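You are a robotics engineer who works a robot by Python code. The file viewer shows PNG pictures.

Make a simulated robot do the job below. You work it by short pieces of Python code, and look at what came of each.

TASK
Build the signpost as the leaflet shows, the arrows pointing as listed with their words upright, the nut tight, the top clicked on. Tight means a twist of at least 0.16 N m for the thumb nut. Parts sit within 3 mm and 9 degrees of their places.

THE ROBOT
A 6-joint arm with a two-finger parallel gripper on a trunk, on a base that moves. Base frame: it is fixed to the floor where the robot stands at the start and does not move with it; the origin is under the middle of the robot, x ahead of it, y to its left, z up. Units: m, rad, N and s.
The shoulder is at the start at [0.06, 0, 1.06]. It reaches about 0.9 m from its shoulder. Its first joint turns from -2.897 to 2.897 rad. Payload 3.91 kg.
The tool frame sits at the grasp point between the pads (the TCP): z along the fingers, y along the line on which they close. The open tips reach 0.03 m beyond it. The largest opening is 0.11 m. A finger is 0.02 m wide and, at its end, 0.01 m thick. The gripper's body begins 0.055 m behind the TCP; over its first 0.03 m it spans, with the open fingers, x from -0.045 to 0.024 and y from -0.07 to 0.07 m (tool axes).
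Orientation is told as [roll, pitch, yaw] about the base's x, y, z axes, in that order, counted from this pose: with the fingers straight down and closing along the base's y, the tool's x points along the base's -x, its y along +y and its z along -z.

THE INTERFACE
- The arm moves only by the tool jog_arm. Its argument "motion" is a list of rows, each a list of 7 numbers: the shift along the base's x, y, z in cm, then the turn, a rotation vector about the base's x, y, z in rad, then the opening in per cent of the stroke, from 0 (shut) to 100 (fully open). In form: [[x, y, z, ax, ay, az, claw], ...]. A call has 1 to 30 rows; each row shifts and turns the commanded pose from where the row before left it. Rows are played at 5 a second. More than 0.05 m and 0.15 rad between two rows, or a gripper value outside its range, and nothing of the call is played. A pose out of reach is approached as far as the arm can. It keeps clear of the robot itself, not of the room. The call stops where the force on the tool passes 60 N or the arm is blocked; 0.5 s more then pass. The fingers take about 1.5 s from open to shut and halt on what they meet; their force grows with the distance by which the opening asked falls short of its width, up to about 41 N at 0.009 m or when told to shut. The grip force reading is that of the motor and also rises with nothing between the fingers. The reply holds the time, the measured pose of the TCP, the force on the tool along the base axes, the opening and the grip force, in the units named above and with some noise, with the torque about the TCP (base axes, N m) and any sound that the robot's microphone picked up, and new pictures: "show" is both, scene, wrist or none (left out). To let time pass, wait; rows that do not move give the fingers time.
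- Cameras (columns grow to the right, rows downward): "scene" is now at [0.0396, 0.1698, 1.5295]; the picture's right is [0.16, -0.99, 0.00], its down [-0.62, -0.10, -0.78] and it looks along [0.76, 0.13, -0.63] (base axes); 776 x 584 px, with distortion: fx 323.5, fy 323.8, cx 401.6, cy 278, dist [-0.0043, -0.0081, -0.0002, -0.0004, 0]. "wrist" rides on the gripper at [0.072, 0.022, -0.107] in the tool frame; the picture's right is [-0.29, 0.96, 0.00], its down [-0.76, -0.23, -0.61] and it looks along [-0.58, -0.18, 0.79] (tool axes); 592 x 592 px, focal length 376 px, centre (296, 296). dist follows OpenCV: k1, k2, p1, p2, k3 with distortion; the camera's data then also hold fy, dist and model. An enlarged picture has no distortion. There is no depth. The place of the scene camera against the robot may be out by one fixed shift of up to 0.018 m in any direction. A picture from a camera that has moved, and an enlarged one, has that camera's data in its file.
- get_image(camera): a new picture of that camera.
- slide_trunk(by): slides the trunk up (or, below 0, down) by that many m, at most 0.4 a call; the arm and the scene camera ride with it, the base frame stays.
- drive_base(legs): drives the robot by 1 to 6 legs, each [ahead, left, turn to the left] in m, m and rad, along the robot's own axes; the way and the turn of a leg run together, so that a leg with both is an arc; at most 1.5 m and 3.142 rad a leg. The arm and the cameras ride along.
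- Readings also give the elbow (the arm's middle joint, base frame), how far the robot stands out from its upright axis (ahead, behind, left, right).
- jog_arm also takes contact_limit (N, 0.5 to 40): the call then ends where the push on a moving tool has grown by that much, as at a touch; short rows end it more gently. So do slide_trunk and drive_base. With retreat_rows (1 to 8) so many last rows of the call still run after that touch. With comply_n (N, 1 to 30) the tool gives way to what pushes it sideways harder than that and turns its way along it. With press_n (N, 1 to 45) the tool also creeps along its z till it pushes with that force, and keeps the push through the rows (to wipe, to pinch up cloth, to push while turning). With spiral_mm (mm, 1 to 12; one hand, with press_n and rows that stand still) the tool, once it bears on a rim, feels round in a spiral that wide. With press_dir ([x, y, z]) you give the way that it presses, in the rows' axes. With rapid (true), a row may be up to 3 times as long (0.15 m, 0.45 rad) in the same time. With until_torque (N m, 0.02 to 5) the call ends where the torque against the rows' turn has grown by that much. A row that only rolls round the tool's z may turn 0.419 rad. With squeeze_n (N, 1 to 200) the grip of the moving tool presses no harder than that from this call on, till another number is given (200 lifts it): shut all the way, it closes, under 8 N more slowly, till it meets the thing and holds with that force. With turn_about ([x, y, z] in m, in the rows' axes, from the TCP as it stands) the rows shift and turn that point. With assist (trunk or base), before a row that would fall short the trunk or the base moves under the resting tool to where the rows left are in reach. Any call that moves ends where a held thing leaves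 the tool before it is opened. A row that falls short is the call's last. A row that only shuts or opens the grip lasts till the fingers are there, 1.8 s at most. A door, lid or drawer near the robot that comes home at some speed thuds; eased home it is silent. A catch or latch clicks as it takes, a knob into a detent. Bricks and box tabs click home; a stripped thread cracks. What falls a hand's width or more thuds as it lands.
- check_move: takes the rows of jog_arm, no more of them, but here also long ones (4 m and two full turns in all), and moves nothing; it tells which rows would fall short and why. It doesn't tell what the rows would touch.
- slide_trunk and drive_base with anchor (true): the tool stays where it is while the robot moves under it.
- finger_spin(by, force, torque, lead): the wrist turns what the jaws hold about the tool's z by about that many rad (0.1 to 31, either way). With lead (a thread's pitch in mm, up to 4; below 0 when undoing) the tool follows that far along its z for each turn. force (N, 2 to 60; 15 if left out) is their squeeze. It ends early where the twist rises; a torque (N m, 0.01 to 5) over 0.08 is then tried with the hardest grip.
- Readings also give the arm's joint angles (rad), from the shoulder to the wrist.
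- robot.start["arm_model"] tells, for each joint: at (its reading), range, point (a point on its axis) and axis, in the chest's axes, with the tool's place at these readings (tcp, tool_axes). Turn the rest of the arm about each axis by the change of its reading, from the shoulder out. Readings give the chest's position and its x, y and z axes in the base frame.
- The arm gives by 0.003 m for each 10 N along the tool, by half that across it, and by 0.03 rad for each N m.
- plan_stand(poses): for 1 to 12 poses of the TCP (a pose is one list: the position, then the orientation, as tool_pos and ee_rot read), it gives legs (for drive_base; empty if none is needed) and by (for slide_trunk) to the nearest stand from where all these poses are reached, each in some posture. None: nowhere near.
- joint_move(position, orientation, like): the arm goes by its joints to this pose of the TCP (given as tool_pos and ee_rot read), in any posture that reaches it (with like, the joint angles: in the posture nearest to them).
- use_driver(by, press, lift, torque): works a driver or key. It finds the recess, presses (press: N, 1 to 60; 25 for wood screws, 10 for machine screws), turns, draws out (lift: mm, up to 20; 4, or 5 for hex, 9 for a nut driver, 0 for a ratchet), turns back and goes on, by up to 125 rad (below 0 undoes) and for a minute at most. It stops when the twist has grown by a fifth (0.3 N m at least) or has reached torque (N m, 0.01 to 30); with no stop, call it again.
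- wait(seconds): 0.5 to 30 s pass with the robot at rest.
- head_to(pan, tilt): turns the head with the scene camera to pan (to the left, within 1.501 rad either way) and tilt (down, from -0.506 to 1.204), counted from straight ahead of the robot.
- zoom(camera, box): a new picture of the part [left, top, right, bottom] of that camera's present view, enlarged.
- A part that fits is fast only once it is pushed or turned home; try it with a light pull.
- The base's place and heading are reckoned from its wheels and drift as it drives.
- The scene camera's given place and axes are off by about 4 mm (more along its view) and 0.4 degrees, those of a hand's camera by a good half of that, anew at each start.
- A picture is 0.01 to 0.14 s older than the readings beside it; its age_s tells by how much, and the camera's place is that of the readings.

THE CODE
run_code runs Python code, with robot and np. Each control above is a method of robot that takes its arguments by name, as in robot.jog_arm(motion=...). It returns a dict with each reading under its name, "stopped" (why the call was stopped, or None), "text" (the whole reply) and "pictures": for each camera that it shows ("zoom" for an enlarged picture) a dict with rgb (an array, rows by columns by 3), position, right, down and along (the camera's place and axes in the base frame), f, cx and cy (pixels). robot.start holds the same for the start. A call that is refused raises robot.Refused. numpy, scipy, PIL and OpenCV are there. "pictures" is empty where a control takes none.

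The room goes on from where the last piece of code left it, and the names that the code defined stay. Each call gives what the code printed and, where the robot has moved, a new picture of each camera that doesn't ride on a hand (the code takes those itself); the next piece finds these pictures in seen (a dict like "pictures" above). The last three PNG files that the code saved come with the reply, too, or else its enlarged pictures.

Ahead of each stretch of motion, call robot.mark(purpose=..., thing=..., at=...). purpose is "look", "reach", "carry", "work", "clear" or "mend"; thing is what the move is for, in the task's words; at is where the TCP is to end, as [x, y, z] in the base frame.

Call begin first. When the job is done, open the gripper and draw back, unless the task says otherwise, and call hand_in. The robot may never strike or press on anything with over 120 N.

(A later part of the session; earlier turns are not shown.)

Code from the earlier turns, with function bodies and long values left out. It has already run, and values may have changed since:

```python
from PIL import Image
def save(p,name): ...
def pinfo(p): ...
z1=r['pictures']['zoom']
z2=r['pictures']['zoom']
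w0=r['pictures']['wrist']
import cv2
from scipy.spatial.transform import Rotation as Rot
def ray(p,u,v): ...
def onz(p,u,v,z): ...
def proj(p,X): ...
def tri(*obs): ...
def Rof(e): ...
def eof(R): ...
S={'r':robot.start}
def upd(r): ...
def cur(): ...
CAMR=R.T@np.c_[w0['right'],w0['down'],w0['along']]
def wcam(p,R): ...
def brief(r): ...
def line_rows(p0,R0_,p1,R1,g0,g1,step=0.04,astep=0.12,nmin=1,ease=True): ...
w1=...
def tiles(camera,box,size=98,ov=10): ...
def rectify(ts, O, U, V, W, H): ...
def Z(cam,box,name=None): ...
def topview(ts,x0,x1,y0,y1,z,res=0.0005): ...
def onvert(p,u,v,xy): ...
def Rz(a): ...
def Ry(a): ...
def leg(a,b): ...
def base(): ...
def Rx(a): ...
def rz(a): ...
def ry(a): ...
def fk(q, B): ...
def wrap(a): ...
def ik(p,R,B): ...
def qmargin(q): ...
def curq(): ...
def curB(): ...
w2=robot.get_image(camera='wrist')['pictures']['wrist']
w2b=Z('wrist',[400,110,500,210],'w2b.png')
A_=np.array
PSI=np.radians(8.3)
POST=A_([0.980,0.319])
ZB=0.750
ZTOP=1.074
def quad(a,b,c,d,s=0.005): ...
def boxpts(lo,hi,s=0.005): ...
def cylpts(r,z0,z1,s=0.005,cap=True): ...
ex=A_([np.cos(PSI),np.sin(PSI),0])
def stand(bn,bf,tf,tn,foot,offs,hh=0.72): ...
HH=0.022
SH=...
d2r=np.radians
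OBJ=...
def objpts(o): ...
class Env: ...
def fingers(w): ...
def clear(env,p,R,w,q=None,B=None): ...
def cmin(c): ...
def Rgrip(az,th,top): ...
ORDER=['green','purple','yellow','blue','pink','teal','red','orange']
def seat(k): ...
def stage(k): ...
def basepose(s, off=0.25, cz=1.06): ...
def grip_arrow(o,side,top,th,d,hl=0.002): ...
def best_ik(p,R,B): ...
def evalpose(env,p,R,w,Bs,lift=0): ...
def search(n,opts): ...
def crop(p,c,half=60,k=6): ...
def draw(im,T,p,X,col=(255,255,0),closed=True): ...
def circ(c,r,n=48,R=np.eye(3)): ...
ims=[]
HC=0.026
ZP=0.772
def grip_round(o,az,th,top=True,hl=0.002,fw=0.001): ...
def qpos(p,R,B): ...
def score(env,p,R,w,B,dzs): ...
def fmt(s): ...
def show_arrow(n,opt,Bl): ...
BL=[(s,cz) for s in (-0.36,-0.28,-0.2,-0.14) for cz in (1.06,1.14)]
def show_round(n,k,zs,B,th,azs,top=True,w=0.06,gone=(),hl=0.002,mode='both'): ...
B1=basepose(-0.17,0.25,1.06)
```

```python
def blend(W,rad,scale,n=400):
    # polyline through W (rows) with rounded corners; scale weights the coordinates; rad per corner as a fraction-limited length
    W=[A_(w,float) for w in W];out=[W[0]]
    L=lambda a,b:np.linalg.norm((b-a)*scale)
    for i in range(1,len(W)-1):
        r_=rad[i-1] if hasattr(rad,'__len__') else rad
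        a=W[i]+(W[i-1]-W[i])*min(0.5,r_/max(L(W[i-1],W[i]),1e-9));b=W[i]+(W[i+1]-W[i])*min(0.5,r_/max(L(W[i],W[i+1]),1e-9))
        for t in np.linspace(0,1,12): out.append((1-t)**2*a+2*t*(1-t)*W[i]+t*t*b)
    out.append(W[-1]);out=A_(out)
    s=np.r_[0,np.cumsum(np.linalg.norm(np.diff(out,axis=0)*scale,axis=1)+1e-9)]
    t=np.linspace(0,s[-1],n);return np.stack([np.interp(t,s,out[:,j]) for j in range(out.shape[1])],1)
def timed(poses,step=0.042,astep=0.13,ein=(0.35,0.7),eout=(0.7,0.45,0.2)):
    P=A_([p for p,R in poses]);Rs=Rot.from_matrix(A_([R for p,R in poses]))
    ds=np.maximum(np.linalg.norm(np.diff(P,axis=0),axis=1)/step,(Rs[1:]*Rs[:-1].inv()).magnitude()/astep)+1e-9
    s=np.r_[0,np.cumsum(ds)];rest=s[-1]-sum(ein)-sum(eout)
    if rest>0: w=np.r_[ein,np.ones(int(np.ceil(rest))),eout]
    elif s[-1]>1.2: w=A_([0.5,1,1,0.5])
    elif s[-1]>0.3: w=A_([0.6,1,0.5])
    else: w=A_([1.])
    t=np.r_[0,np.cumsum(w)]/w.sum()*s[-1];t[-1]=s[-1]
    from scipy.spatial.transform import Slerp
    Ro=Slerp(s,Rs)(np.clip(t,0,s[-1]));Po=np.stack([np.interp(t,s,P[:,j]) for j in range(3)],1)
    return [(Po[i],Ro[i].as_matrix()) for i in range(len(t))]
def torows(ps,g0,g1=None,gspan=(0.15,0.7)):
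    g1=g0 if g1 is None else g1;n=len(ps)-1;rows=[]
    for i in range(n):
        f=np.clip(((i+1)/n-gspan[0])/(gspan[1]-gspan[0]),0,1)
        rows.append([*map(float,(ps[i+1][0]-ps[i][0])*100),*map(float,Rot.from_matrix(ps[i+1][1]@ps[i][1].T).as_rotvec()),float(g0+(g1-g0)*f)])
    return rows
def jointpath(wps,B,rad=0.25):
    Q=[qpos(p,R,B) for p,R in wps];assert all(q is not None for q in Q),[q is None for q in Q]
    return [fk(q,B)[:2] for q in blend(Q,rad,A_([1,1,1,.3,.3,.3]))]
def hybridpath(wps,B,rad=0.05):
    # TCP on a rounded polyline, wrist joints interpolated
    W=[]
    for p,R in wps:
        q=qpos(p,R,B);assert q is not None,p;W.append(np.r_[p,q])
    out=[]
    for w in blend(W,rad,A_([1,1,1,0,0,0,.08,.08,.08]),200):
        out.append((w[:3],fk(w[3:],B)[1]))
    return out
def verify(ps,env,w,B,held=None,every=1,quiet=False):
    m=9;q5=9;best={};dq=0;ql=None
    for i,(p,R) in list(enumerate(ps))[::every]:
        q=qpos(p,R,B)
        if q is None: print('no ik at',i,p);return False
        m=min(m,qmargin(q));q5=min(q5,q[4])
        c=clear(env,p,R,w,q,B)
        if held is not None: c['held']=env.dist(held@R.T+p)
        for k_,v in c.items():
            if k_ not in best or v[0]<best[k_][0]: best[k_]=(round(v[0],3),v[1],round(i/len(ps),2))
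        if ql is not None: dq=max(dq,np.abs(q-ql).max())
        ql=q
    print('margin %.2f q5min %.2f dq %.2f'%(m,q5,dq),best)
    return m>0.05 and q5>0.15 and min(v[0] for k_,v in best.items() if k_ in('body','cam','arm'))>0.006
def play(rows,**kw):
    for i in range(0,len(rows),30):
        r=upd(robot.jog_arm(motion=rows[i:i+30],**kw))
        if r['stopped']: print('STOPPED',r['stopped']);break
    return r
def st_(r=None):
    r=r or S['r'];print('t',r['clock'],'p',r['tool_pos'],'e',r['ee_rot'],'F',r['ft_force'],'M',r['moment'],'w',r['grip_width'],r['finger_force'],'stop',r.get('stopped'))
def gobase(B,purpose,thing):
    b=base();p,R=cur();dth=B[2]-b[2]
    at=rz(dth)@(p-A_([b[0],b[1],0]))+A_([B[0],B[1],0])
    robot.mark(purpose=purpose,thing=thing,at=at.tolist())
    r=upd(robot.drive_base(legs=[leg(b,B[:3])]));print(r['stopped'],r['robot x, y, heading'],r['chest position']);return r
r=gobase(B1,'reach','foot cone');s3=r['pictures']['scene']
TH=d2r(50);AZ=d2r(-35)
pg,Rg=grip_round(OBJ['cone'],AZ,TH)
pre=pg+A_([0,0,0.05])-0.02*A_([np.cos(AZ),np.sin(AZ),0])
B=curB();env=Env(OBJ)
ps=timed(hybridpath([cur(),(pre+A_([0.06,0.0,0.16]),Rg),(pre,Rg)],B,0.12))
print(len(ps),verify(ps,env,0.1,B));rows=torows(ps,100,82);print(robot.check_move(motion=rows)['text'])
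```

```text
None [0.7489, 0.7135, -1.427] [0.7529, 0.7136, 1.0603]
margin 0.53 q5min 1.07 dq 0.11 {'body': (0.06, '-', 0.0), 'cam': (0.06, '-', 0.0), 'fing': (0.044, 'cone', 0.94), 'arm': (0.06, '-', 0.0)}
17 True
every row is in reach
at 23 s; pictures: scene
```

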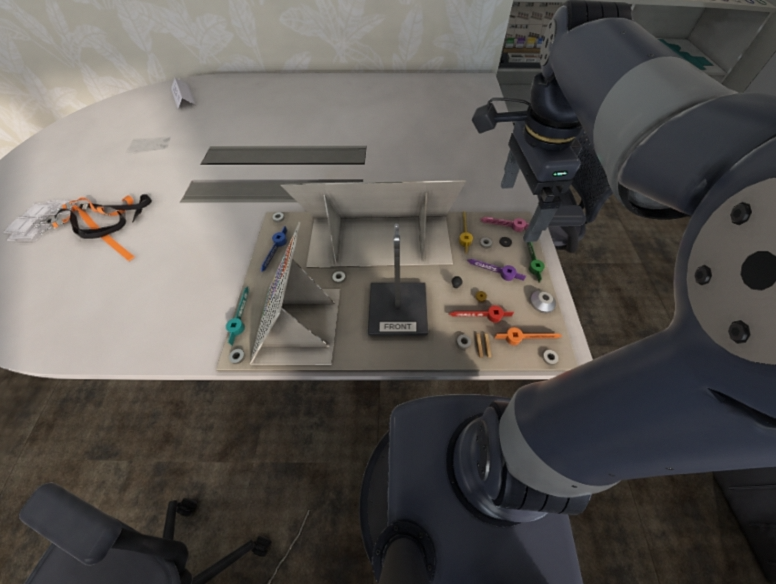

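```python
from scipy.optimize import least_squares
from scipy.ndimage import map_coordinates, gaussian_filter
def Zat(cam,X,size=98):
    if cam=='wrist': c=wcam(*cur());W=H=592
    else: c=S['scene'];W,H=776,584
    u,v=proj(c,X)[0];sx=size*W/H
    l=int(np.clip(u-sx/2,0,W-sx));t=int(np.clip(v-size/2,0,H-size))
    r=robot.zoom(camera=cam,box=[l,t,int(l+sx),int(t+size)]);upd(r);return r['pictures']['zoom']
def fit(p,model,x0,ranges=(25,12,6,3),mask=None,sig=1.2,prior=None):
    # model(x) -> list of polylines (N x 3); edges are searched along their normals
    img=gaussian_filter(p['rgb'].astype(float),(sig,sig,0));x=A_(x0,float);H,W=img.shape[:2]
    def pts(x): return np.vstack([proj(p,l) for l in model(x)])
    for rg in ranges:
        Nn=[]
        for l in model(x):
            q=proj(p,l);t=np.gradient(q,axis=0);t/=np.linalg.norm(t,axis=1)[:,None]+1e-9;Nn.append(np.c_[t[:,1],-t[:,0]])
        Nn=np.vstack(Nn);q=pts(x);ts=np.arange(-rg-1,rg+1.01,0.25)
        C=q[:,None,:]+ts[None,:,None]*Nn[:,None,:]
        v=np.stack([map_coordinates(img[...,c],[C[...,1],C[...,0]],order=1,mode='nearest') for c in range(3)],-1)
        g=np.linalg.norm(v[:,4:]-v[:,:-4],axis=-1);tt=ts[2:-2]
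        gw=np.sqrt(g)*np.exp(-0.5*(tt/(1.3*rg))**2);k=gw.argmax(1);gm=g[np.arange(len(k)),k]
        ok=(gm>2.0)&(k>0)&(k<len(tt)-1)&(q[:,0]>2)&(q[:,0]<W-3)&(q[:,1]>2)&(q[:,1]<H-3)
        E=q+tt[k][:,None]*Nn
        def res(x):
            r_=np.sum((pts(x)-E)*Nn,1)[ok]
            return r_ if prior is None else np.r_[r_,(x-A_(x0))/A_(prior)]
        x=least_squares(res,x,loss='cauchy',f_scale=max(0.7,rg/6),x_scale=1e-3).x
    r_=np.abs(np.sum((pts(x)-E)*Nn,1))
    return x,float(np.mean(ok&(r_<1.2)))
def overlay(p,lines,col=(255,255,0)):
    im=p['rgb'].copy()
    for l in lines:
        for u,v in proj(p,l)[::2]: cv2.circle(im,(int(round(u*16)),int(round(v*16))),16,col,-1,cv2.LINE_AA,4)
    return im
def sq(c,h,a,R=np.eye(3),n=10):
    t=np.linspace(-.8,.8,n)*h;return [A_(c)+(np.c_[t,0*t+h,0*t]@rz(a+k*np.pi/2).T)@R.T for k in range(4)]
def montage(ims,name,cols=3):
    h=max(i.shape[0] for i in ims);w=max(i.shape[1] for i in ims)
    ims=[cv2.copyMakeBorder(i,0,h-i.shape[0],0,w-i.shape[1],cv2.BORDER_CONSTANT) for i in ims];cols=min(cols,len(ims))
    while len(ims)%cols: ims.append(np.zeros_like(ims[0]))
    Image.fromarray(np.vstack([np.hstack(ims[i:i+cols]) for i in range(0,len(ims),cols)])).save(name)
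r=upd(robot.get_image(camera='scene'));S['scene']=r['pictures']['scene'];print(r.keys());st_()
SC3={n:Zat('scene',A_(o[1:4])+[0,0,0.01],90) for n,o in OBJ.items() if n not in('sticks',)}
SC3['post']=Zat('scene',[*POST,1.05],90);SC3['foot']=Zat('scene',[*POST,0.772],90)
W3={n:Zat('wrist',A_(OBJ[n][1:4])+[0,0,0.01],98) for n in ('red','orange','purple','nut','sB','yellow','sC','washer')}
w3=robot.get_image(camera='wrist')['pictures']['wrist']
robot.mark(purpose='reach',thing='foot cone',at=pg.tolist())
r=play(rows,show='wrist');st_();w4=r['pictures']['wrist']
cz=Zat('wrist',A_(OBJ['cone'][1:4])+[0,0,0.02],180)
montage([w3['rgb'],w4['rgb'],cz['rgb']],'m.png')
```

```text
dict_keys(['stopped', 'text', 'taken', 'pictures'])
t 22.6 p [0.7799, 0.3124, 1.1578] e [-0.003, -0.006, -2.881] F [0.4, -0.6, 1.0] M [-0.02, 0.01, 0.0] w 0.1099 0.0 stop None
t 26.8 p [0.5709, 0.2611, 0.8292] e [0.003, 0.874, 2.533] F [0.1, 0.3, 0.1] M [-0.02, 0.02, 0.03] w 0.0908 0.1 stop None
at 27 s; pictures: scene, m.png
```

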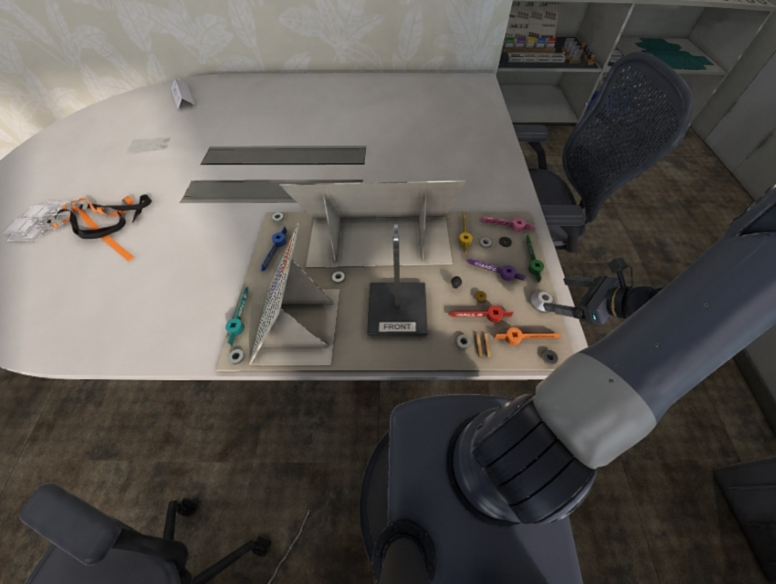

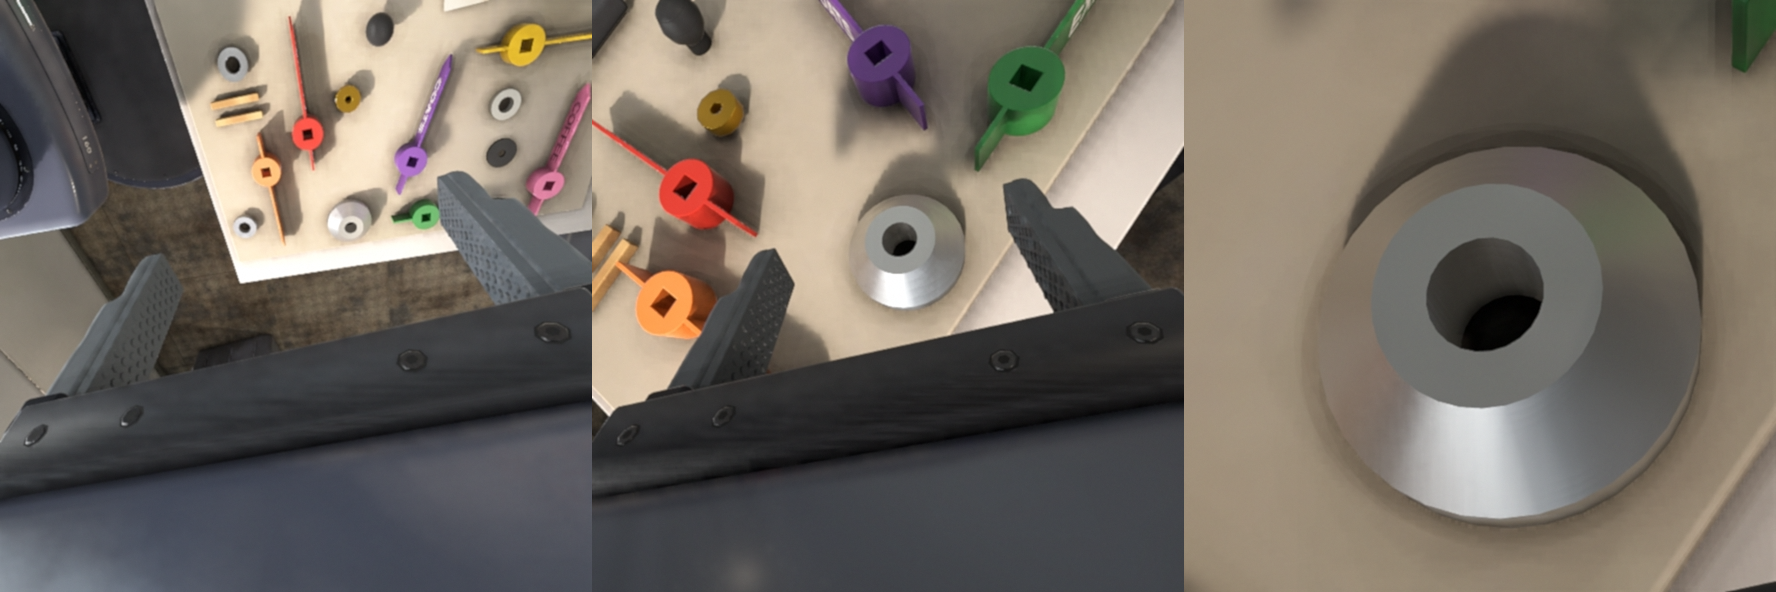

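```python
m_cone=lambda x:[circ(x[:3],0.018),circ(x[:3],0.009)]
def m_hub(x): return [circ(x[:3],0.019)]+sq(x[:3],0.0064,x[3])
m_sp=lambda x:[circ(x[:3],0.017),circ(x[:3],0.009)]
ims=[]
x,qf=fit(cz,m_cone,onz(cz,301,295,0.776),ranges=(10,5,3));print('cone',x,qf);ims.append(overlay(cz,m_cone(x)));conex=x
W4={}
for n,(u,v) in dict(green=(1026-592,78),purple=(876-592,52),red=(686-592,187),orange=(664-592,303)).items():
    X=onz(w4,u,v,0.772);z=Zat('wrist',X,110);W4[n]=z
    x,qf=fit(z,m_hub,[*X,OBJ[n][4]],ranges=(14,8,4,3));print(n,x,np.degrees(x[3]),qf);ims.append(overlay(z,m_hub(x)))
    if n in W3:
        u3,v3=dict(purple=(411,162),red=(308,135),orange=(266,173))[n]
        x3,qf=fit(W3[n],m_hub,[*onz(w3,u3,v3,0.772),OBJ[n][4]],ranges=(10,6,3));print('   w3',x3,np.degrees(x3[3]),qf,tri((z,*proj(z,x[:3])[0]),(W3[n],*proj(W3[n],x3[:3])[0])))
montage(ims,'m.png')
p,R=cur();w=S['r']['grip_width']
ims=[]
for sg in (1,-1):
    z=Zat('wrist',p+R@A_([0,sg*w/2,0.02]),110)
    ims.append(overlay(z,[np.vstack([np.linspace(p+R@A_([-.01,sg*w/2,0.0]),p+R@A_([-.01,sg*w/2,0.03]),60),np.linspace(p+R@A_([-.01,sg*w/2,0.03]),p+R@A_([.01,sg*w/2,0.03]),40),np.linspace(p+R@A_([.01,sg*w/2,0.03]),p+R@A_([.01,sg*w/2,0.0]),60)])]))
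    print(R.T@(z['position']-p),(R.T@np.c_[z['right'],z['down'],z['along']]).ravel())
montage(ims,'f.png')
```

```text
cone [0.6012 0.2392 0.7786] 1.0
green [ 0.6123  0.1317  0.7735 -1.4191] -81.30757860180807 0.8409090909090909
purple [ 0.6916  0.1641  0.7741 -0.235 ] -13.46370863353672 0.8977272727272727
   w3 [ 0.6904  0.1647  0.7708 -0.2438] -13.969201164599456 0.9659090909090909 (array([0.6913, 0.165 , 0.7743]), [0.0007, 0.0007])
red [0.7297 0.2997 0.7746 0.1439] 8.245497314792853 0.9431818181818182
   w3 [0.7289 0.3006 0.7704 0.1397] 8.006588409383365 0.9886363636363636 (array([0.7299, 0.3002, 0.7743]), [0.0004, 0.0004])
orange [0.6832 0.3549 0.7754 3.296 ] 188.8466623065677 0.8636363636363636
   w3 [0.6835 0.3564 0.7718 3.2927] 188.6603158294179 0.9886363636363636 (array([0.6843, 0.3559, 0.774 ]), [0.0003, 0.0003])
[ 0.075  0.022 -0.106] [-0.2896 -0.76   -0.5819  0.9571 -0.2291 -0.1773  0.0015 -0.6083  0.7936]
[ 0.075  0.022 -0.106] [-0.2896 -0.76   -0.5819  0.9571 -0.2291 -0.1773  0.0015 -0.6083  0.7936]
at 27 s; pictures: m.png, f.png
```

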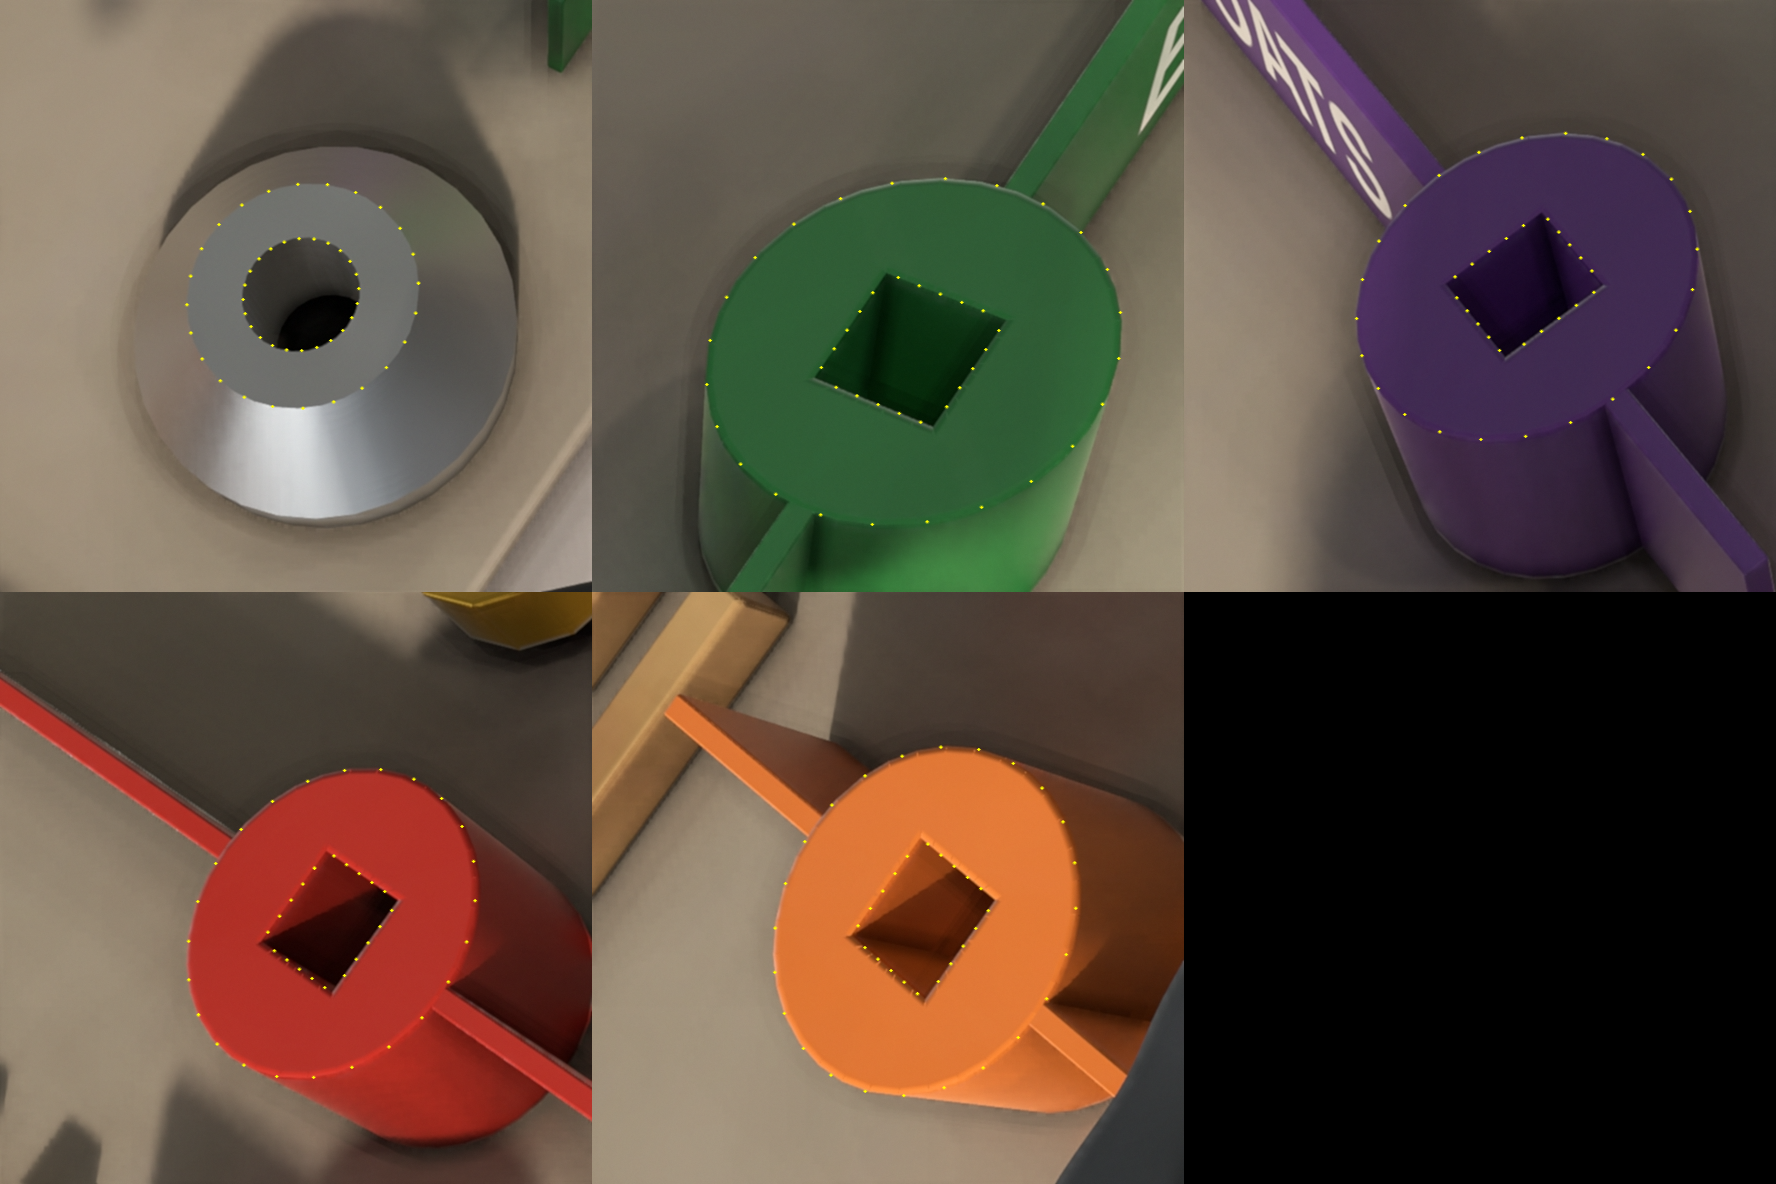

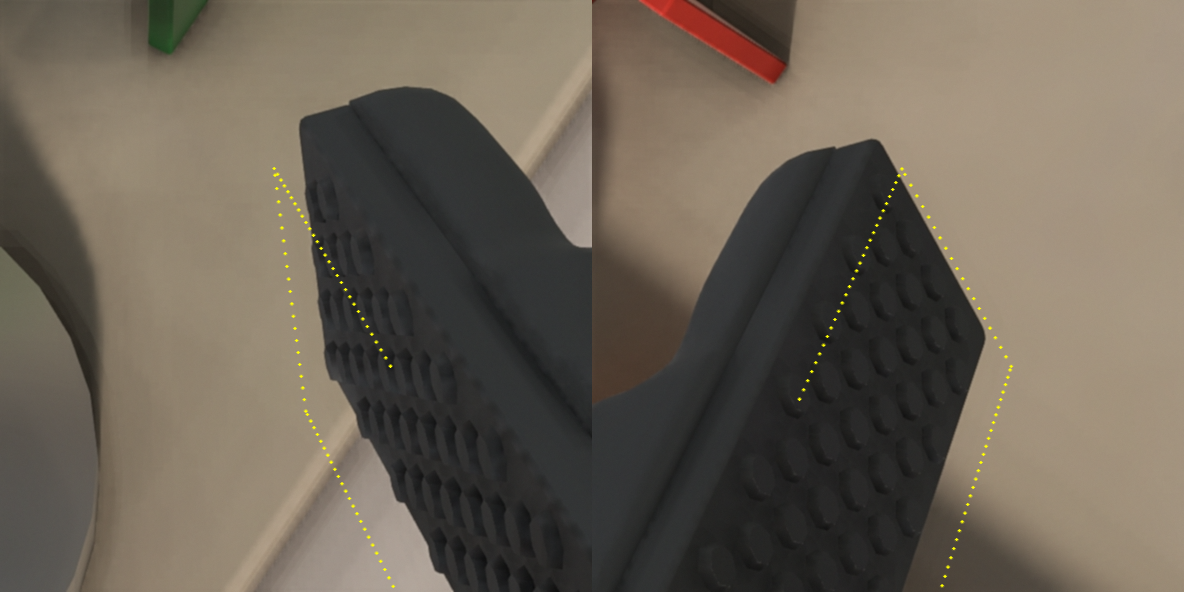

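```python
print(S['r']['text'])
print('w4',w4['position'],'zoom',cz['position'],z['position'])
r=robot.get_image(camera='wrist');print(r['text'],r['taken'],r['pictures']['wrist']['position'])
for i in range(3):
    r=upd(robot.wait(seconds=0.5));p,R=cur();c=robot.get_image(camera='wrist')['pictures']['wrist']
    print(p,r['ee_rot'],r['chest position'],fk(curq(),curB())[0],c['position'],R.T@(c['position']-p))
```

```text
clock: 26.8
tool_pos: [0.5709, 0.2611, 0.8292]
ee_rot: [0.003, 0.874, 2.533]
ft_force: [0.1, 0.3, 0.1]
moment: [-0.02, 0.02, 0.03]
grip_width: 0.0908
finger_force: 0.1
joint angles: [0.951, 1.044, 0.0, 1.583, 1.037, 1.063, 0.583]
elbow: [0.5443, 0.4463, 1.2695]
joints allow a turn about the tool's z of: [2.269, -3.491]
trunk travel left (down, up): [-0.5, 0.09]
robot x, y, heading: [0.7489, 0.7135, -1.427]
stands out: [0.484, 0.296, 0.296, 0.421]
chest position: [0.75, 0.7135, 1.06]
chest axes: [[0.145, -0.9894, -0.0005], [0.9894, 0.145, 0.0005], [-0.0004, -0.0006, 1.0]]
head pan, tilt: [-0.002, 0.979]
w4 [0.5312 0.2623 0.9548] zoom [0.5312 0.2623 0.9548] [0.5312 0.2623 0.9548]
taken  [0.5312 0.2623 0.9548]
[0.5708 0.261  0.8293] [0.005, 0.874, 2.535] [0.75, 0.7135, 1.06] [0.5701 0.2602 0.8301] [0.5311 0.2623 0.9549] [ 0.0749  0.0221 -0.1061]
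[0.5708 0.261  0.8293] [0.005, 0.874, 2.535] [0.75, 0.7135, 1.06] [0.5701 0.2602 0.8301] [0.5311 0.2623 0.9549] [ 0.0749  0.0221 -0.1061]
[0.5708 0.261  0.8293] [0.003, 0.874, 2.535] [0.75, 0.7135, 1.06] [0.5701 0.2602 0.8301] [0.5311 0.2623 0.9549] [ 0.0749  0.0219 -0.1061]
at 28 s; pictures: scene
```

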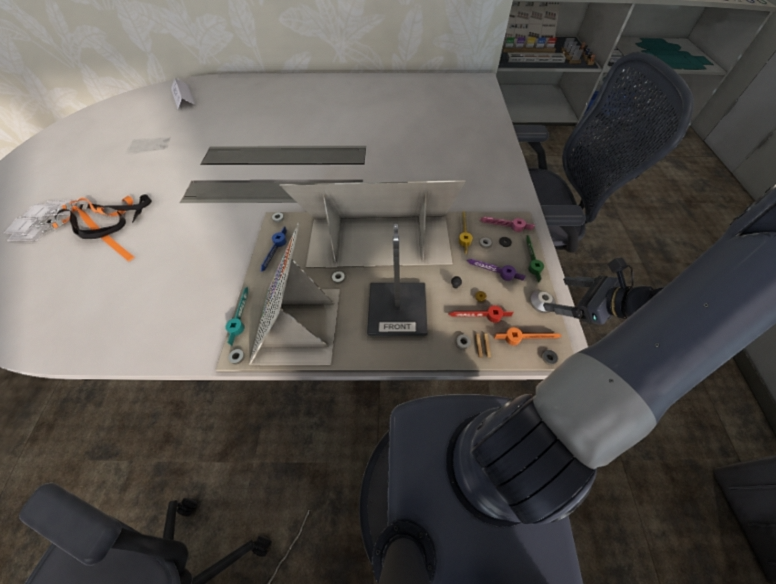

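```python
NOM=A_([0.072,0.022,-0.107])
for nm,c,p_,e in [('w0',w0,[0.3935,-0.0148,1.029],[0,0,0]),('w1',w1,[0.728,-0.2591,1.0318],[0,-0.89,0.804]),('w2',w2,[0.9684,0.4101,1.1593],[-0.003,-0.006,-2.861]),('w3',w3,[0.7799,0.3124,1.1578],[-0.003,-0.006,-2.881]),('w4',w4,[0.5708,0.261,0.8293],[0.004,0.874,2.535])]:
    R=Rof(e);d=c['position']-A_(p_)-R@NOM;M=np.c_[c['right'],c['down'],c['along']]
    print(nm,'world',d,'tool',R.T@d,'camderived',c['position']-R@NOM,'rot',Rot.from_matrix(M@CAMR.T@R.T).as_rotvec())
print('target',pre,eof(Rg))
# fingertip corners seen at two openings
p,R=cur()
zr=Zat('wrist',p+R@A_([0,0.0454,0.02]),110);zl=Zat('wrist',p+R@A_([0,-0.0454,0.02]),110)
def camdir(z,u,v):
    o,d=ray(z,u,v);return np.c_[z['right'],z['down'],z['along']].T@d
obs=[(camdir(zr,301,118),[.01,1,0.03],0.0908),(camdir(zl,878-592,137),[.01,-1,0.03],0.0908),(camdir(zl,987-592,339),[-.01,-1,0.03],0.0908),(camdir(w2b,218,395),[.01,1,0.03],0.1099)]
for d,X,w in obs:
    dt=CAMR@d;t=(0.03-NOM[2])/dt[2];print(X,w,NOM+t*dt)
```

```text
w0 world [ 0.0016  0.0011 -0.0004] tool [-0.0016  0.0011  0.0004] camderived [ 0.3951 -0.0137  1.0286] rot [ 0. -0.  0.]
w1 world [ 0.0025 -0.0009 -0.0002] tool [-0.0005 -0.0024  0.001 ] camderived [ 0.7305 -0.26    1.0316] rot [-0.0017 -0.0019 -0.0016]
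w2 world [ 0.0011  0.0004 -0.0003] tool [ 0.0012 -0.0001  0.0003] camderived [0.9695 0.4105 1.159 ] rot [ 0.0014 -0.0003  0.0002]
w3 world [ 0.0015 -0.0004  0.0016] tool [ 0.0013  0.0008 -0.0016] camderived [0.7814 0.312  1.1594] rot [ 0.0029 -0.0013  0.0013]
w4 world [ 0.0022 -0.0015  0.0016] tool [ 0.0029 -0.0001  0.001 ] camderived [0.573  0.2595 0.8309] rot [ 0.0006 -0.0002  0.0018]
target [0.5709 0.2604 0.8289] [0.     0.8727 2.5307]
[0.01, 1, 0.03] 0.0908 [0.0096 0.048  0.03  ]
[0.01, -1, 0.03] 0.0908 [ 0.0099 -0.0461  0.03  ]
[-0.01, -1, 0.03] 0.0908 [-0.0102 -0.0464  0.03  ]
[0.01, 1, 0.03] 0.1099 [0.0096 0.0575 0.03  ]
at 28 s; pictures: 140_zoom.png, 141_zoom.png
```

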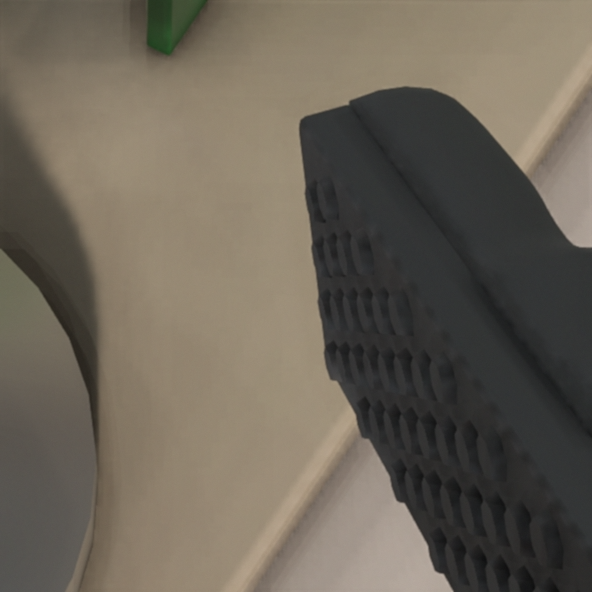

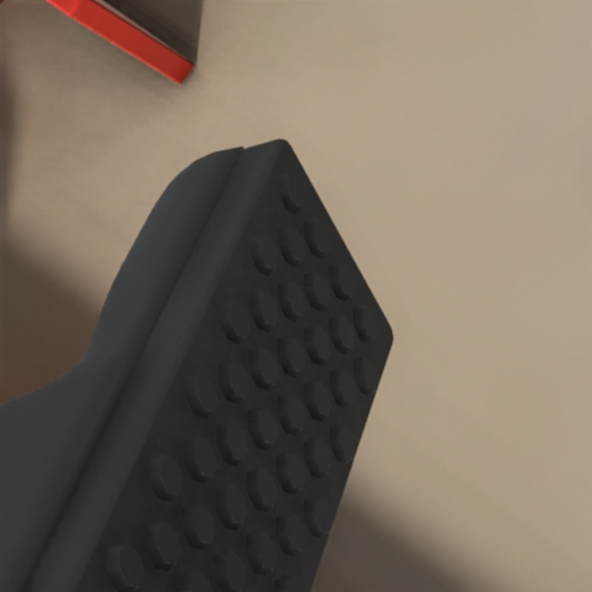

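```python
Ms=[Rof(e).T@np.c_[c['right'],c['down'],c['along']] for c,e in [(w0,[0,0,0]),(w1,[0,-0.89,0.804]),(w2,[-0.003,-0.006,-2.861]),(w3,[-0.003,-0.006,-2.881]),(w4,[0.004,0.874,2.535])]]
CAMR=Rot.from_matrix(A_(Ms)).mean().as_matrix();CAMP=A_([0.0722,0.0211,-0.107])
def cur():
    r=S['r'];return A_(r['tool_pos'],float),(S['R'] if S.get('Rt')==r['clock'] else Rof(r['ee_rot']))
def toolcam(z):
    # picture with its place taken from the tool reading, so that steps from here are right
    z=dict(z);M=np.c_[z['right'],z['down'],z['along']];R=Rot.from_matrix(M@CAMR.T).as_matrix()
    S['R']=R;S['Rt']=S['r']['clock'];z['given']=A_(z['position']);z['position']=A_(S['r']['tool_pos'])+R@CAMP;return z
def WZ(X,size=98): return toolcam(Zat('wrist',X,size))
def WI(): return toolcam(robot.get_image(camera='wrist')['pictures']['wrist'])
def goto(p1,R1,g0,g1=None,step=0.042,astep=0.13,**kw):
    p,R=cur();rv=Rot.from_matrix(R1@R.T).as_rotvec()
    ps=timed([(p+(p1-p)*t,Rot.from_rotvec(rv*t).as_matrix()@R) for t in np.linspace(0,1,20)],step,astep)
    return play(torows(ps,g0,g1),**kw)
def grip(g,**kw): return upd(robot.jog_arm(motion=[[0,0,0,0,0,0,g]],**kw))
z=WZ(conex,180);x,qf=fit(z,m_cone,conex-(z['given']-z['position']),ranges=(8,4,3));print(x,qf)
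o=['cone',x[0],x[1],x[2]-HC,0];pg,Rg=grip_round(o,AZ,TH,hl=0.0017)
robot.mark(purpose='reach',thing='foot cone',at=pg.tolist())
r=goto(pg,Rg,82,72,contact_limit=4);st_();print(pg)
if not r['stopped']:
    z=WZ(x,200);x2,qf=fit(z,m_cone,x,ranges=(10,5,3));print(x2,qf)
    r=grip(0);st_()
    z2_=WZ(x,200);x3,qf=fit(z2_,m_cone,x2,ranges=(14,7,3));print(x3,qf);p,R=cur();print('in hand',R.T@(x3-p))
    montage([WI()['rgb'],overlay(z2_,m_cone(x3)),Zat('scene',x3,70)['rgb']],'m.png')
```

```text
[0.5997 0.2414 0.7772] 1.0
t 31.5 p [0.5871, 0.2491, 0.7815] e [0.002, 0.874, 2.533] F [0.3, 1.1, -0.5] M [-0.04, -0.03, 0.03] w 0.0791 0.0 stop None
[0.587  0.2503 0.7798]
[0.5999 0.2402 0.7784] 1.0
t 32.6 p [0.5879, 0.2492, 0.7818] e [-0.001, 0.874, 2.534] F [1.8, 2.0, 2.6] M [-0.03, 0.02, 0.04] w 0.0623 40.7 stop None
[0.6007 0.2403 0.7783] 0.9791666666666666
in hand [0.0074 0.0001 0.0142]
at 33 s; pictures: scene
```

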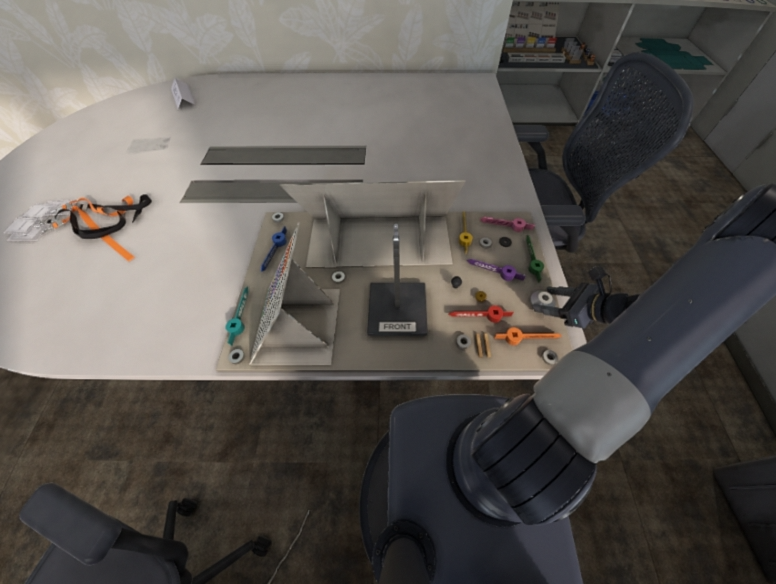

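```python
print('commanded delta',pg-A_([0.5708,0.261,0.8293]),'camera delta',z['given']-A_([0.5311,0.2623,0.9549]),'reading delta',A_([0.5871,0.2491,0.7815])-A_([0.5708,0.261,0.8293]))
print('cone by given camera',x2+z['given']-z['position'],x3+z2_['given']-z2_['position'],conex)
def montage(ims,name,cols=3):
    ims=[i[:,(i.shape[1]-592)//2:][:,:592] if i.shape[1]>592 else i for i in ims]
    h=max(i.shape[0] for i in ims);w=max(i.shape[1] for i in ims)
    ims=[cv2.copyMakeBorder(i,0,h-i.shape[0],0,w-i.shape[1],cv2.BORDER_CONSTANT) for i in ims];cols=min(cols,len(ims))
    while len(ims)%cols: ims.append(np.zeros_like(ims[0]))
    Image.fromarray(np.vstack([np.hstack(ims[i:i+cols]) for i in range(0,len(ims),cols)])).save(name)
montage([WI()['rgb'],overlay(z2_,m_cone(x3)),Zat('scene',x3,70)['rgb']],'m.png')
```

```text
commanded delta [ 0.0162 -0.0107 -0.0495] camera delta [ 0.0152 -0.0114 -0.0507] reading delta [ 0.0163 -0.0119 -0.0478]
cone by given camera [0.6003 0.2392 0.777 ] [0.6006 0.24   0.7774] [0.6012 0.2392 0.7786]
at 33 s; pictures: m.png
```

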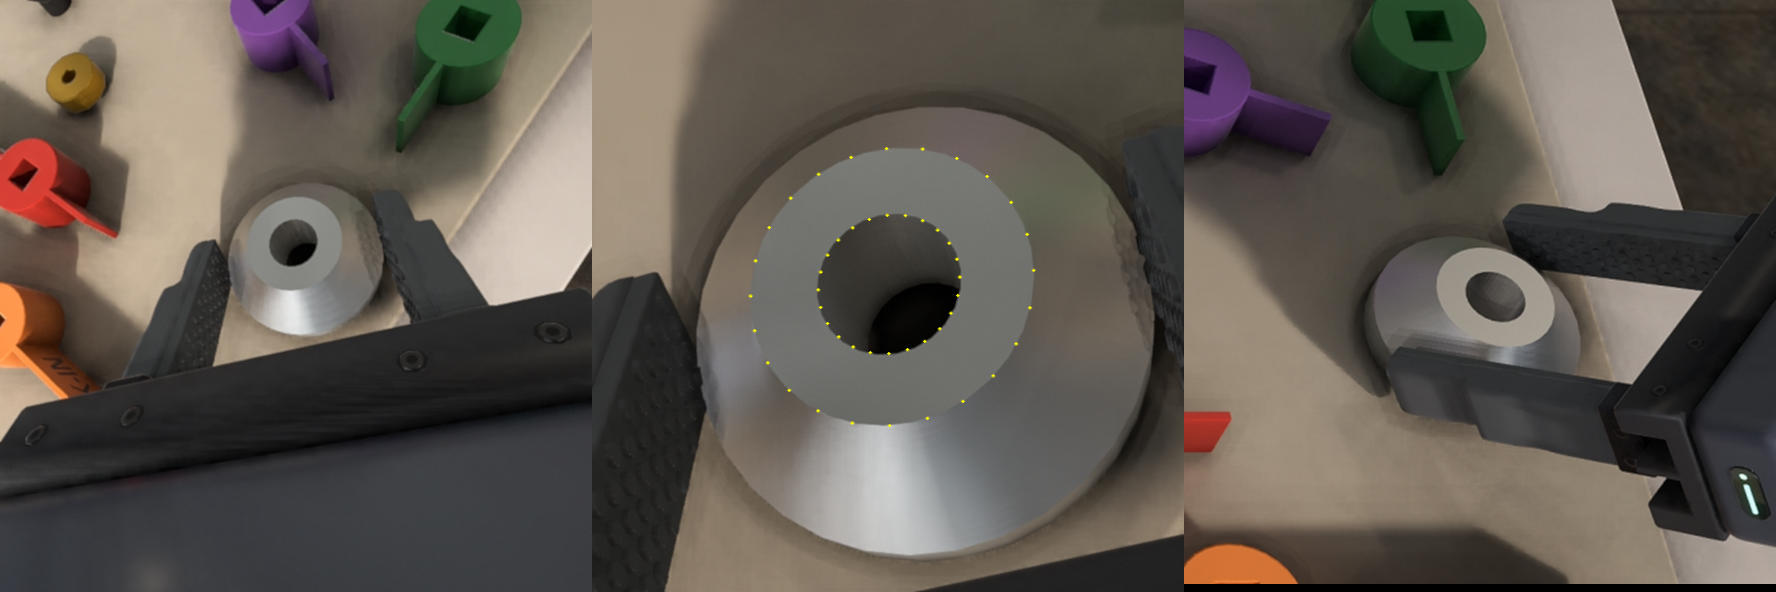

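```python
E={}
def campose(z=None):
    z=z or robot.get_image(camera='wrist')['pictures']['wrist']
    R=Rot.from_matrix(np.c_[z['right'],z['down'],z['along']]@CAMR.T).as_matrix();return A_(z.get('given',z['position']))-R@A_([0.072,0.022,-0.107]),R
def meas():
    p1,R1=campose();r=S['r'];p2=A_(r['tool_pos']);R2=Rof(r['ee_rot'])
    return (p1+p2)/2,Rot.from_matrix(A_([R1,R2])).mean().as_matrix()
def reinit(): E['p'],E['R']=meas();E['n']=1
def fuse(show=True):
    p,R=meas();d=p-E['p'];rv=Rot.from_matrix(R@E['R'].T).as_rotvec()
    if show: print('  reading-tracked mm',(d*1000).round(1),'mrad',(rv*1000).round(1))
    if np.linalg.norm(d)>0.004 or np.linalg.norm(rv)>0.015: reinit();return
    E['n']=min(E['n']+1,6);E['p']=E['p']+d/E['n'];E['R']=Rot.from_rotvec(rv/min(E['n'],3)).as_matrix()@E['R']
def cur(): return E['p'].copy(),E['R'].copy()
def toolcam(z):
    z=dict(z);z['given']=A_(z['position']);z.update({k:v for k,v in wcam(*cur()).items() if k in('position','right','down','along')});return z
def play(rows,dofuse=True,**kw):
    for i in range(0,len(rows),30):
        rr=rows[i:i+30];r=upd(robot.jog_arm(motion=rr,**kw))
        if r['stopped']: print('STOPPED',r['stopped']);reinit();return r
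        for w in rr: E['p']=E['p']+A_(w[:3])/100;E['R']=Rot.from_rotvec(w[3:6]).as_matrix()@E['R']
    if dofuse: fuse()
    return r
reinit();print(cur())
H={}
def sethold(name,X,yaw=0.):
    # X: centre of the held part's underside, now
    p,R=cur();H.update(name=name,c=R.T@(A_(X)-p),R=R.T@rz(yaw));H['pts']=(SH[OBJ[name][0]]@H['R'].T)+H['c']
def handfor(X,yaw):
    R=rz(yaw)@H['R'].T;return A_(X)-R@H['c'],R
def heldnow():
    p,R=cur();M=R@H['R'];return p+R@H['c'],np.arctan2(M[1,0],M[0,0])
def carrypath(wps,rad=0.06):
    X,y=heldnow();W=[np.r_[X,y]]
    for X_,y_ in wps: W.append(np.r_[X_,y_])
    out=[handfor(w[:3],w[3]) for w in blend(W,rad,A_([1,1,1,0.1]),200)]
    # take out the small tilt of the start along the way
    p,R=cur();rv=Rot.from_matrix(R@out[0][1].T).as_rotvec();dp=p-out[0][0];n=len(out)
    return [(p_+dp*(1-i/(n-1)),Rot.from_rotvec(rv*(1-i/(n-1))).as_matrix()@R_) for i,(p_,R_) in enumerate(out)]
z=WZ(x3,200);x,qf=fit(z,m_cone,x3,ranges=(14,7,3));print(x,qf)
sethold('cone',x-[0,0,HC],AZ);print(H['c'])
POST=A_([0.980,0.318])
X0,y0=heldnow();Xp=A_([*POST,ZTOP+0.014])-0.055*ex
path=carrypath([(X0+[0,0,0.10],y0),(Xp-0.12*ex+[0,0,0.0],PSI-0.1),(Xp,PSI)],[0.06,0.1]);ps=timed(path)
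B=curB();env=Env(OBJ,skip=('cone',));ok=verify(ps,env,0.064,B,H['pts']);rows=torows(ps,0);t=robot.check_move(motion=rows)['text'];print(len(rows),t)
if ok and 'every row' in t:
    robot.mark(purpose='carry',thing='foot cone',at=handfor([*POST,ZP],PSI)[0].tolist())
    r=play(rows);st_()
    zt=WZ([*POST,1.06],98);Xh=heldnow()[0]+[0,0,HC];zc=WZ(Xh,200);x,qf=fit(zc,m_cone,Xh,ranges=(14,7,3));print(x-Xh,qf)
    zs=Zat('scene',[*POST,1.07],100)
    montage([WI()['rgb'],overlay(zt,[circ([*POST,ZTOP],0.003)]),zs['rgb']],'m.png')
```

```text
(array([0.5882, 0.2494, 0.7814]), array([[ 0.5267, -0.5701,  0.6305],
       [-0.3665, -0.8216, -0.4367],
       [ 0.767 , -0.001 , -0.6417]]))
[0.601  0.2404 0.7779] 0.9895833333333334
[-0.0126  0.0001  0.0309]
margin 0.49 q5min 1.01 dq 0.10 {'body': (0.028, 'orange', 0.0), 'cam': (0.06, '-', 0.0), 'fing': (0.025, 'green', 0.0), 'arm': (0.06, '-', 0.0), 'held': (0.024, 'post', 0.94)}
16 every row is in reach
  reading-tracked mm [-1.3 -0.3 -0.8] mrad [  3.    3.9 -10.2]
t 36.8 p [0.9087, 0.3081, 1.1168] e [-0.009, 0.871, -3.009] F [-0.2, -0.4, -1.5] M [0.0, 0.03, -0.03] w 0.0623 40.9 stop None
[ 0.     -0.0001  0.0001] 0.96875
at 37 s; pictures: scene, m.png
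```

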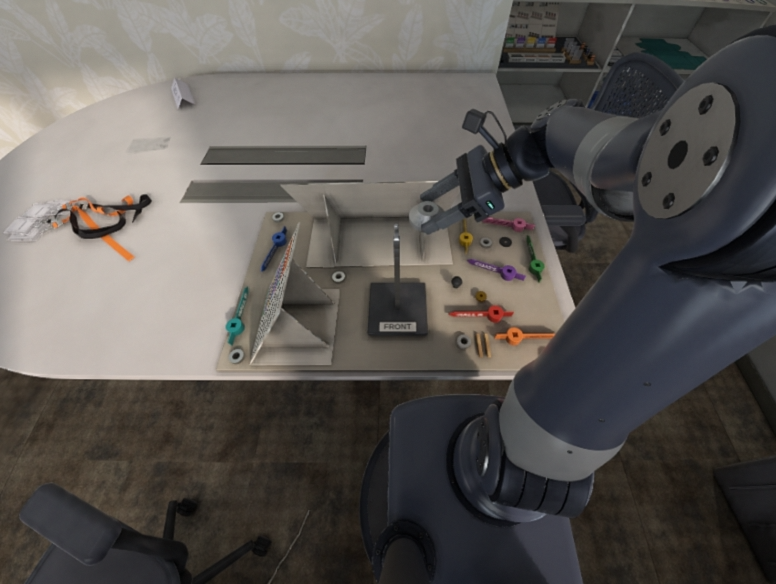

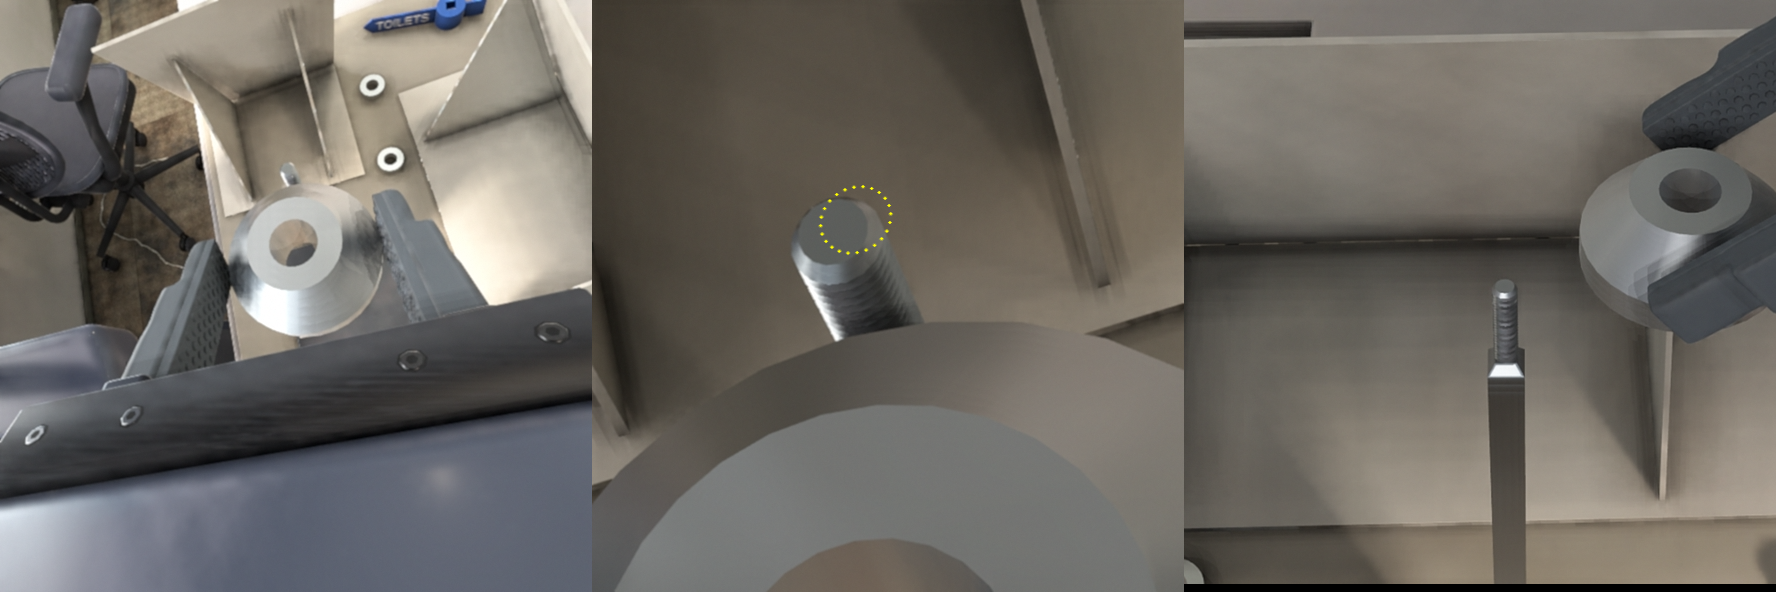

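```python
def fuse(show=True):
    p,R=meas();d=p-E['p'];rv=Rot.from_matrix(R@E['R'].T).as_rotvec()
    if show: print('  reading-tracked mm',(d*1000).round(1),'mrad',(rv*1000).round(1))
    if np.linalg.norm(d)>0.004: reinit();return
    E['n']=min(E['n']+1,5);E['p']=E['p']+d/E['n'];E['R']=R
E['R']=meas()[1];zt=toolcam(zt)
print(onz(zt,244,229,ZTOP),tri((zt,244,229),(zs,1505-1184+92,287)))
def m_stud(x,z=None): return [circ([x[0],x[1],ZTOP if z is None else z],0.0028,32)]
x,qf=fit(zt,m_stud,onz(zt,244,229,ZTOP)[:2],ranges=(6,4,3));print(x,qf)
POST=x.copy()
X0,y0=heldnow()
ps=timed(carrypath([(A_([*POST,X0[2]]),PSI),(A_([*POST,ZTOP+0.004]),PSI)],0.012),step=0.025)
r=play(torows(ps,0));st_()
r=goto(*handfor([*POST,ZTOP-HC],PSI),0,contact_limit=4);st_()
Xh=heldnow()[0]+[0,0,HC];zc=WZ(Xh,130);x,qf=fit(zc,m_cone,Xh,ranges=(14,7,3));print(x,x-Xh,qf)
zs=Zat('scene',[*POST,1.07],100)
montage([overlay(zt,m_stud(POST)),overlay(zc,m_cone(x)+m_stud(POST)),zs['rgb']],'m.png')
```

```text
[0.9793 0.3193 1.074 ] (array([0.9745, 0.3191, 1.0774]), [0.0024, 0.0024])
[0.9791 0.3198] 0.53125
  reading-tracked mm [ 0.1  0.3 -0.7] mrad [-2.7 -3.6  0.6]
t 38.5 p [0.9632, 0.3182, 1.1073] e [0.003, 0.877, -2.99] F [0.1, 0.7, -1.8] M [0.0, 0.02, 0.0] w 0.0623 40.6 stop None
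  reading-tracked mm [ 0.5 -0.3 -0.1] mrad [-2.1 -2.4  0.6]
t 40.1 p [0.9636, 0.3174, 1.0784] e [0.001, 0.877, -2.992] F [-0.5, 0.6, -1.4] M [-0.04, 0.03, 0.0] w 0.0623 40.7 stop None
[0.9792 0.3197 1.0741] [-0.0001  0.      0.0001] 0.65625
at 40 s; pictures: scene, m.png
```

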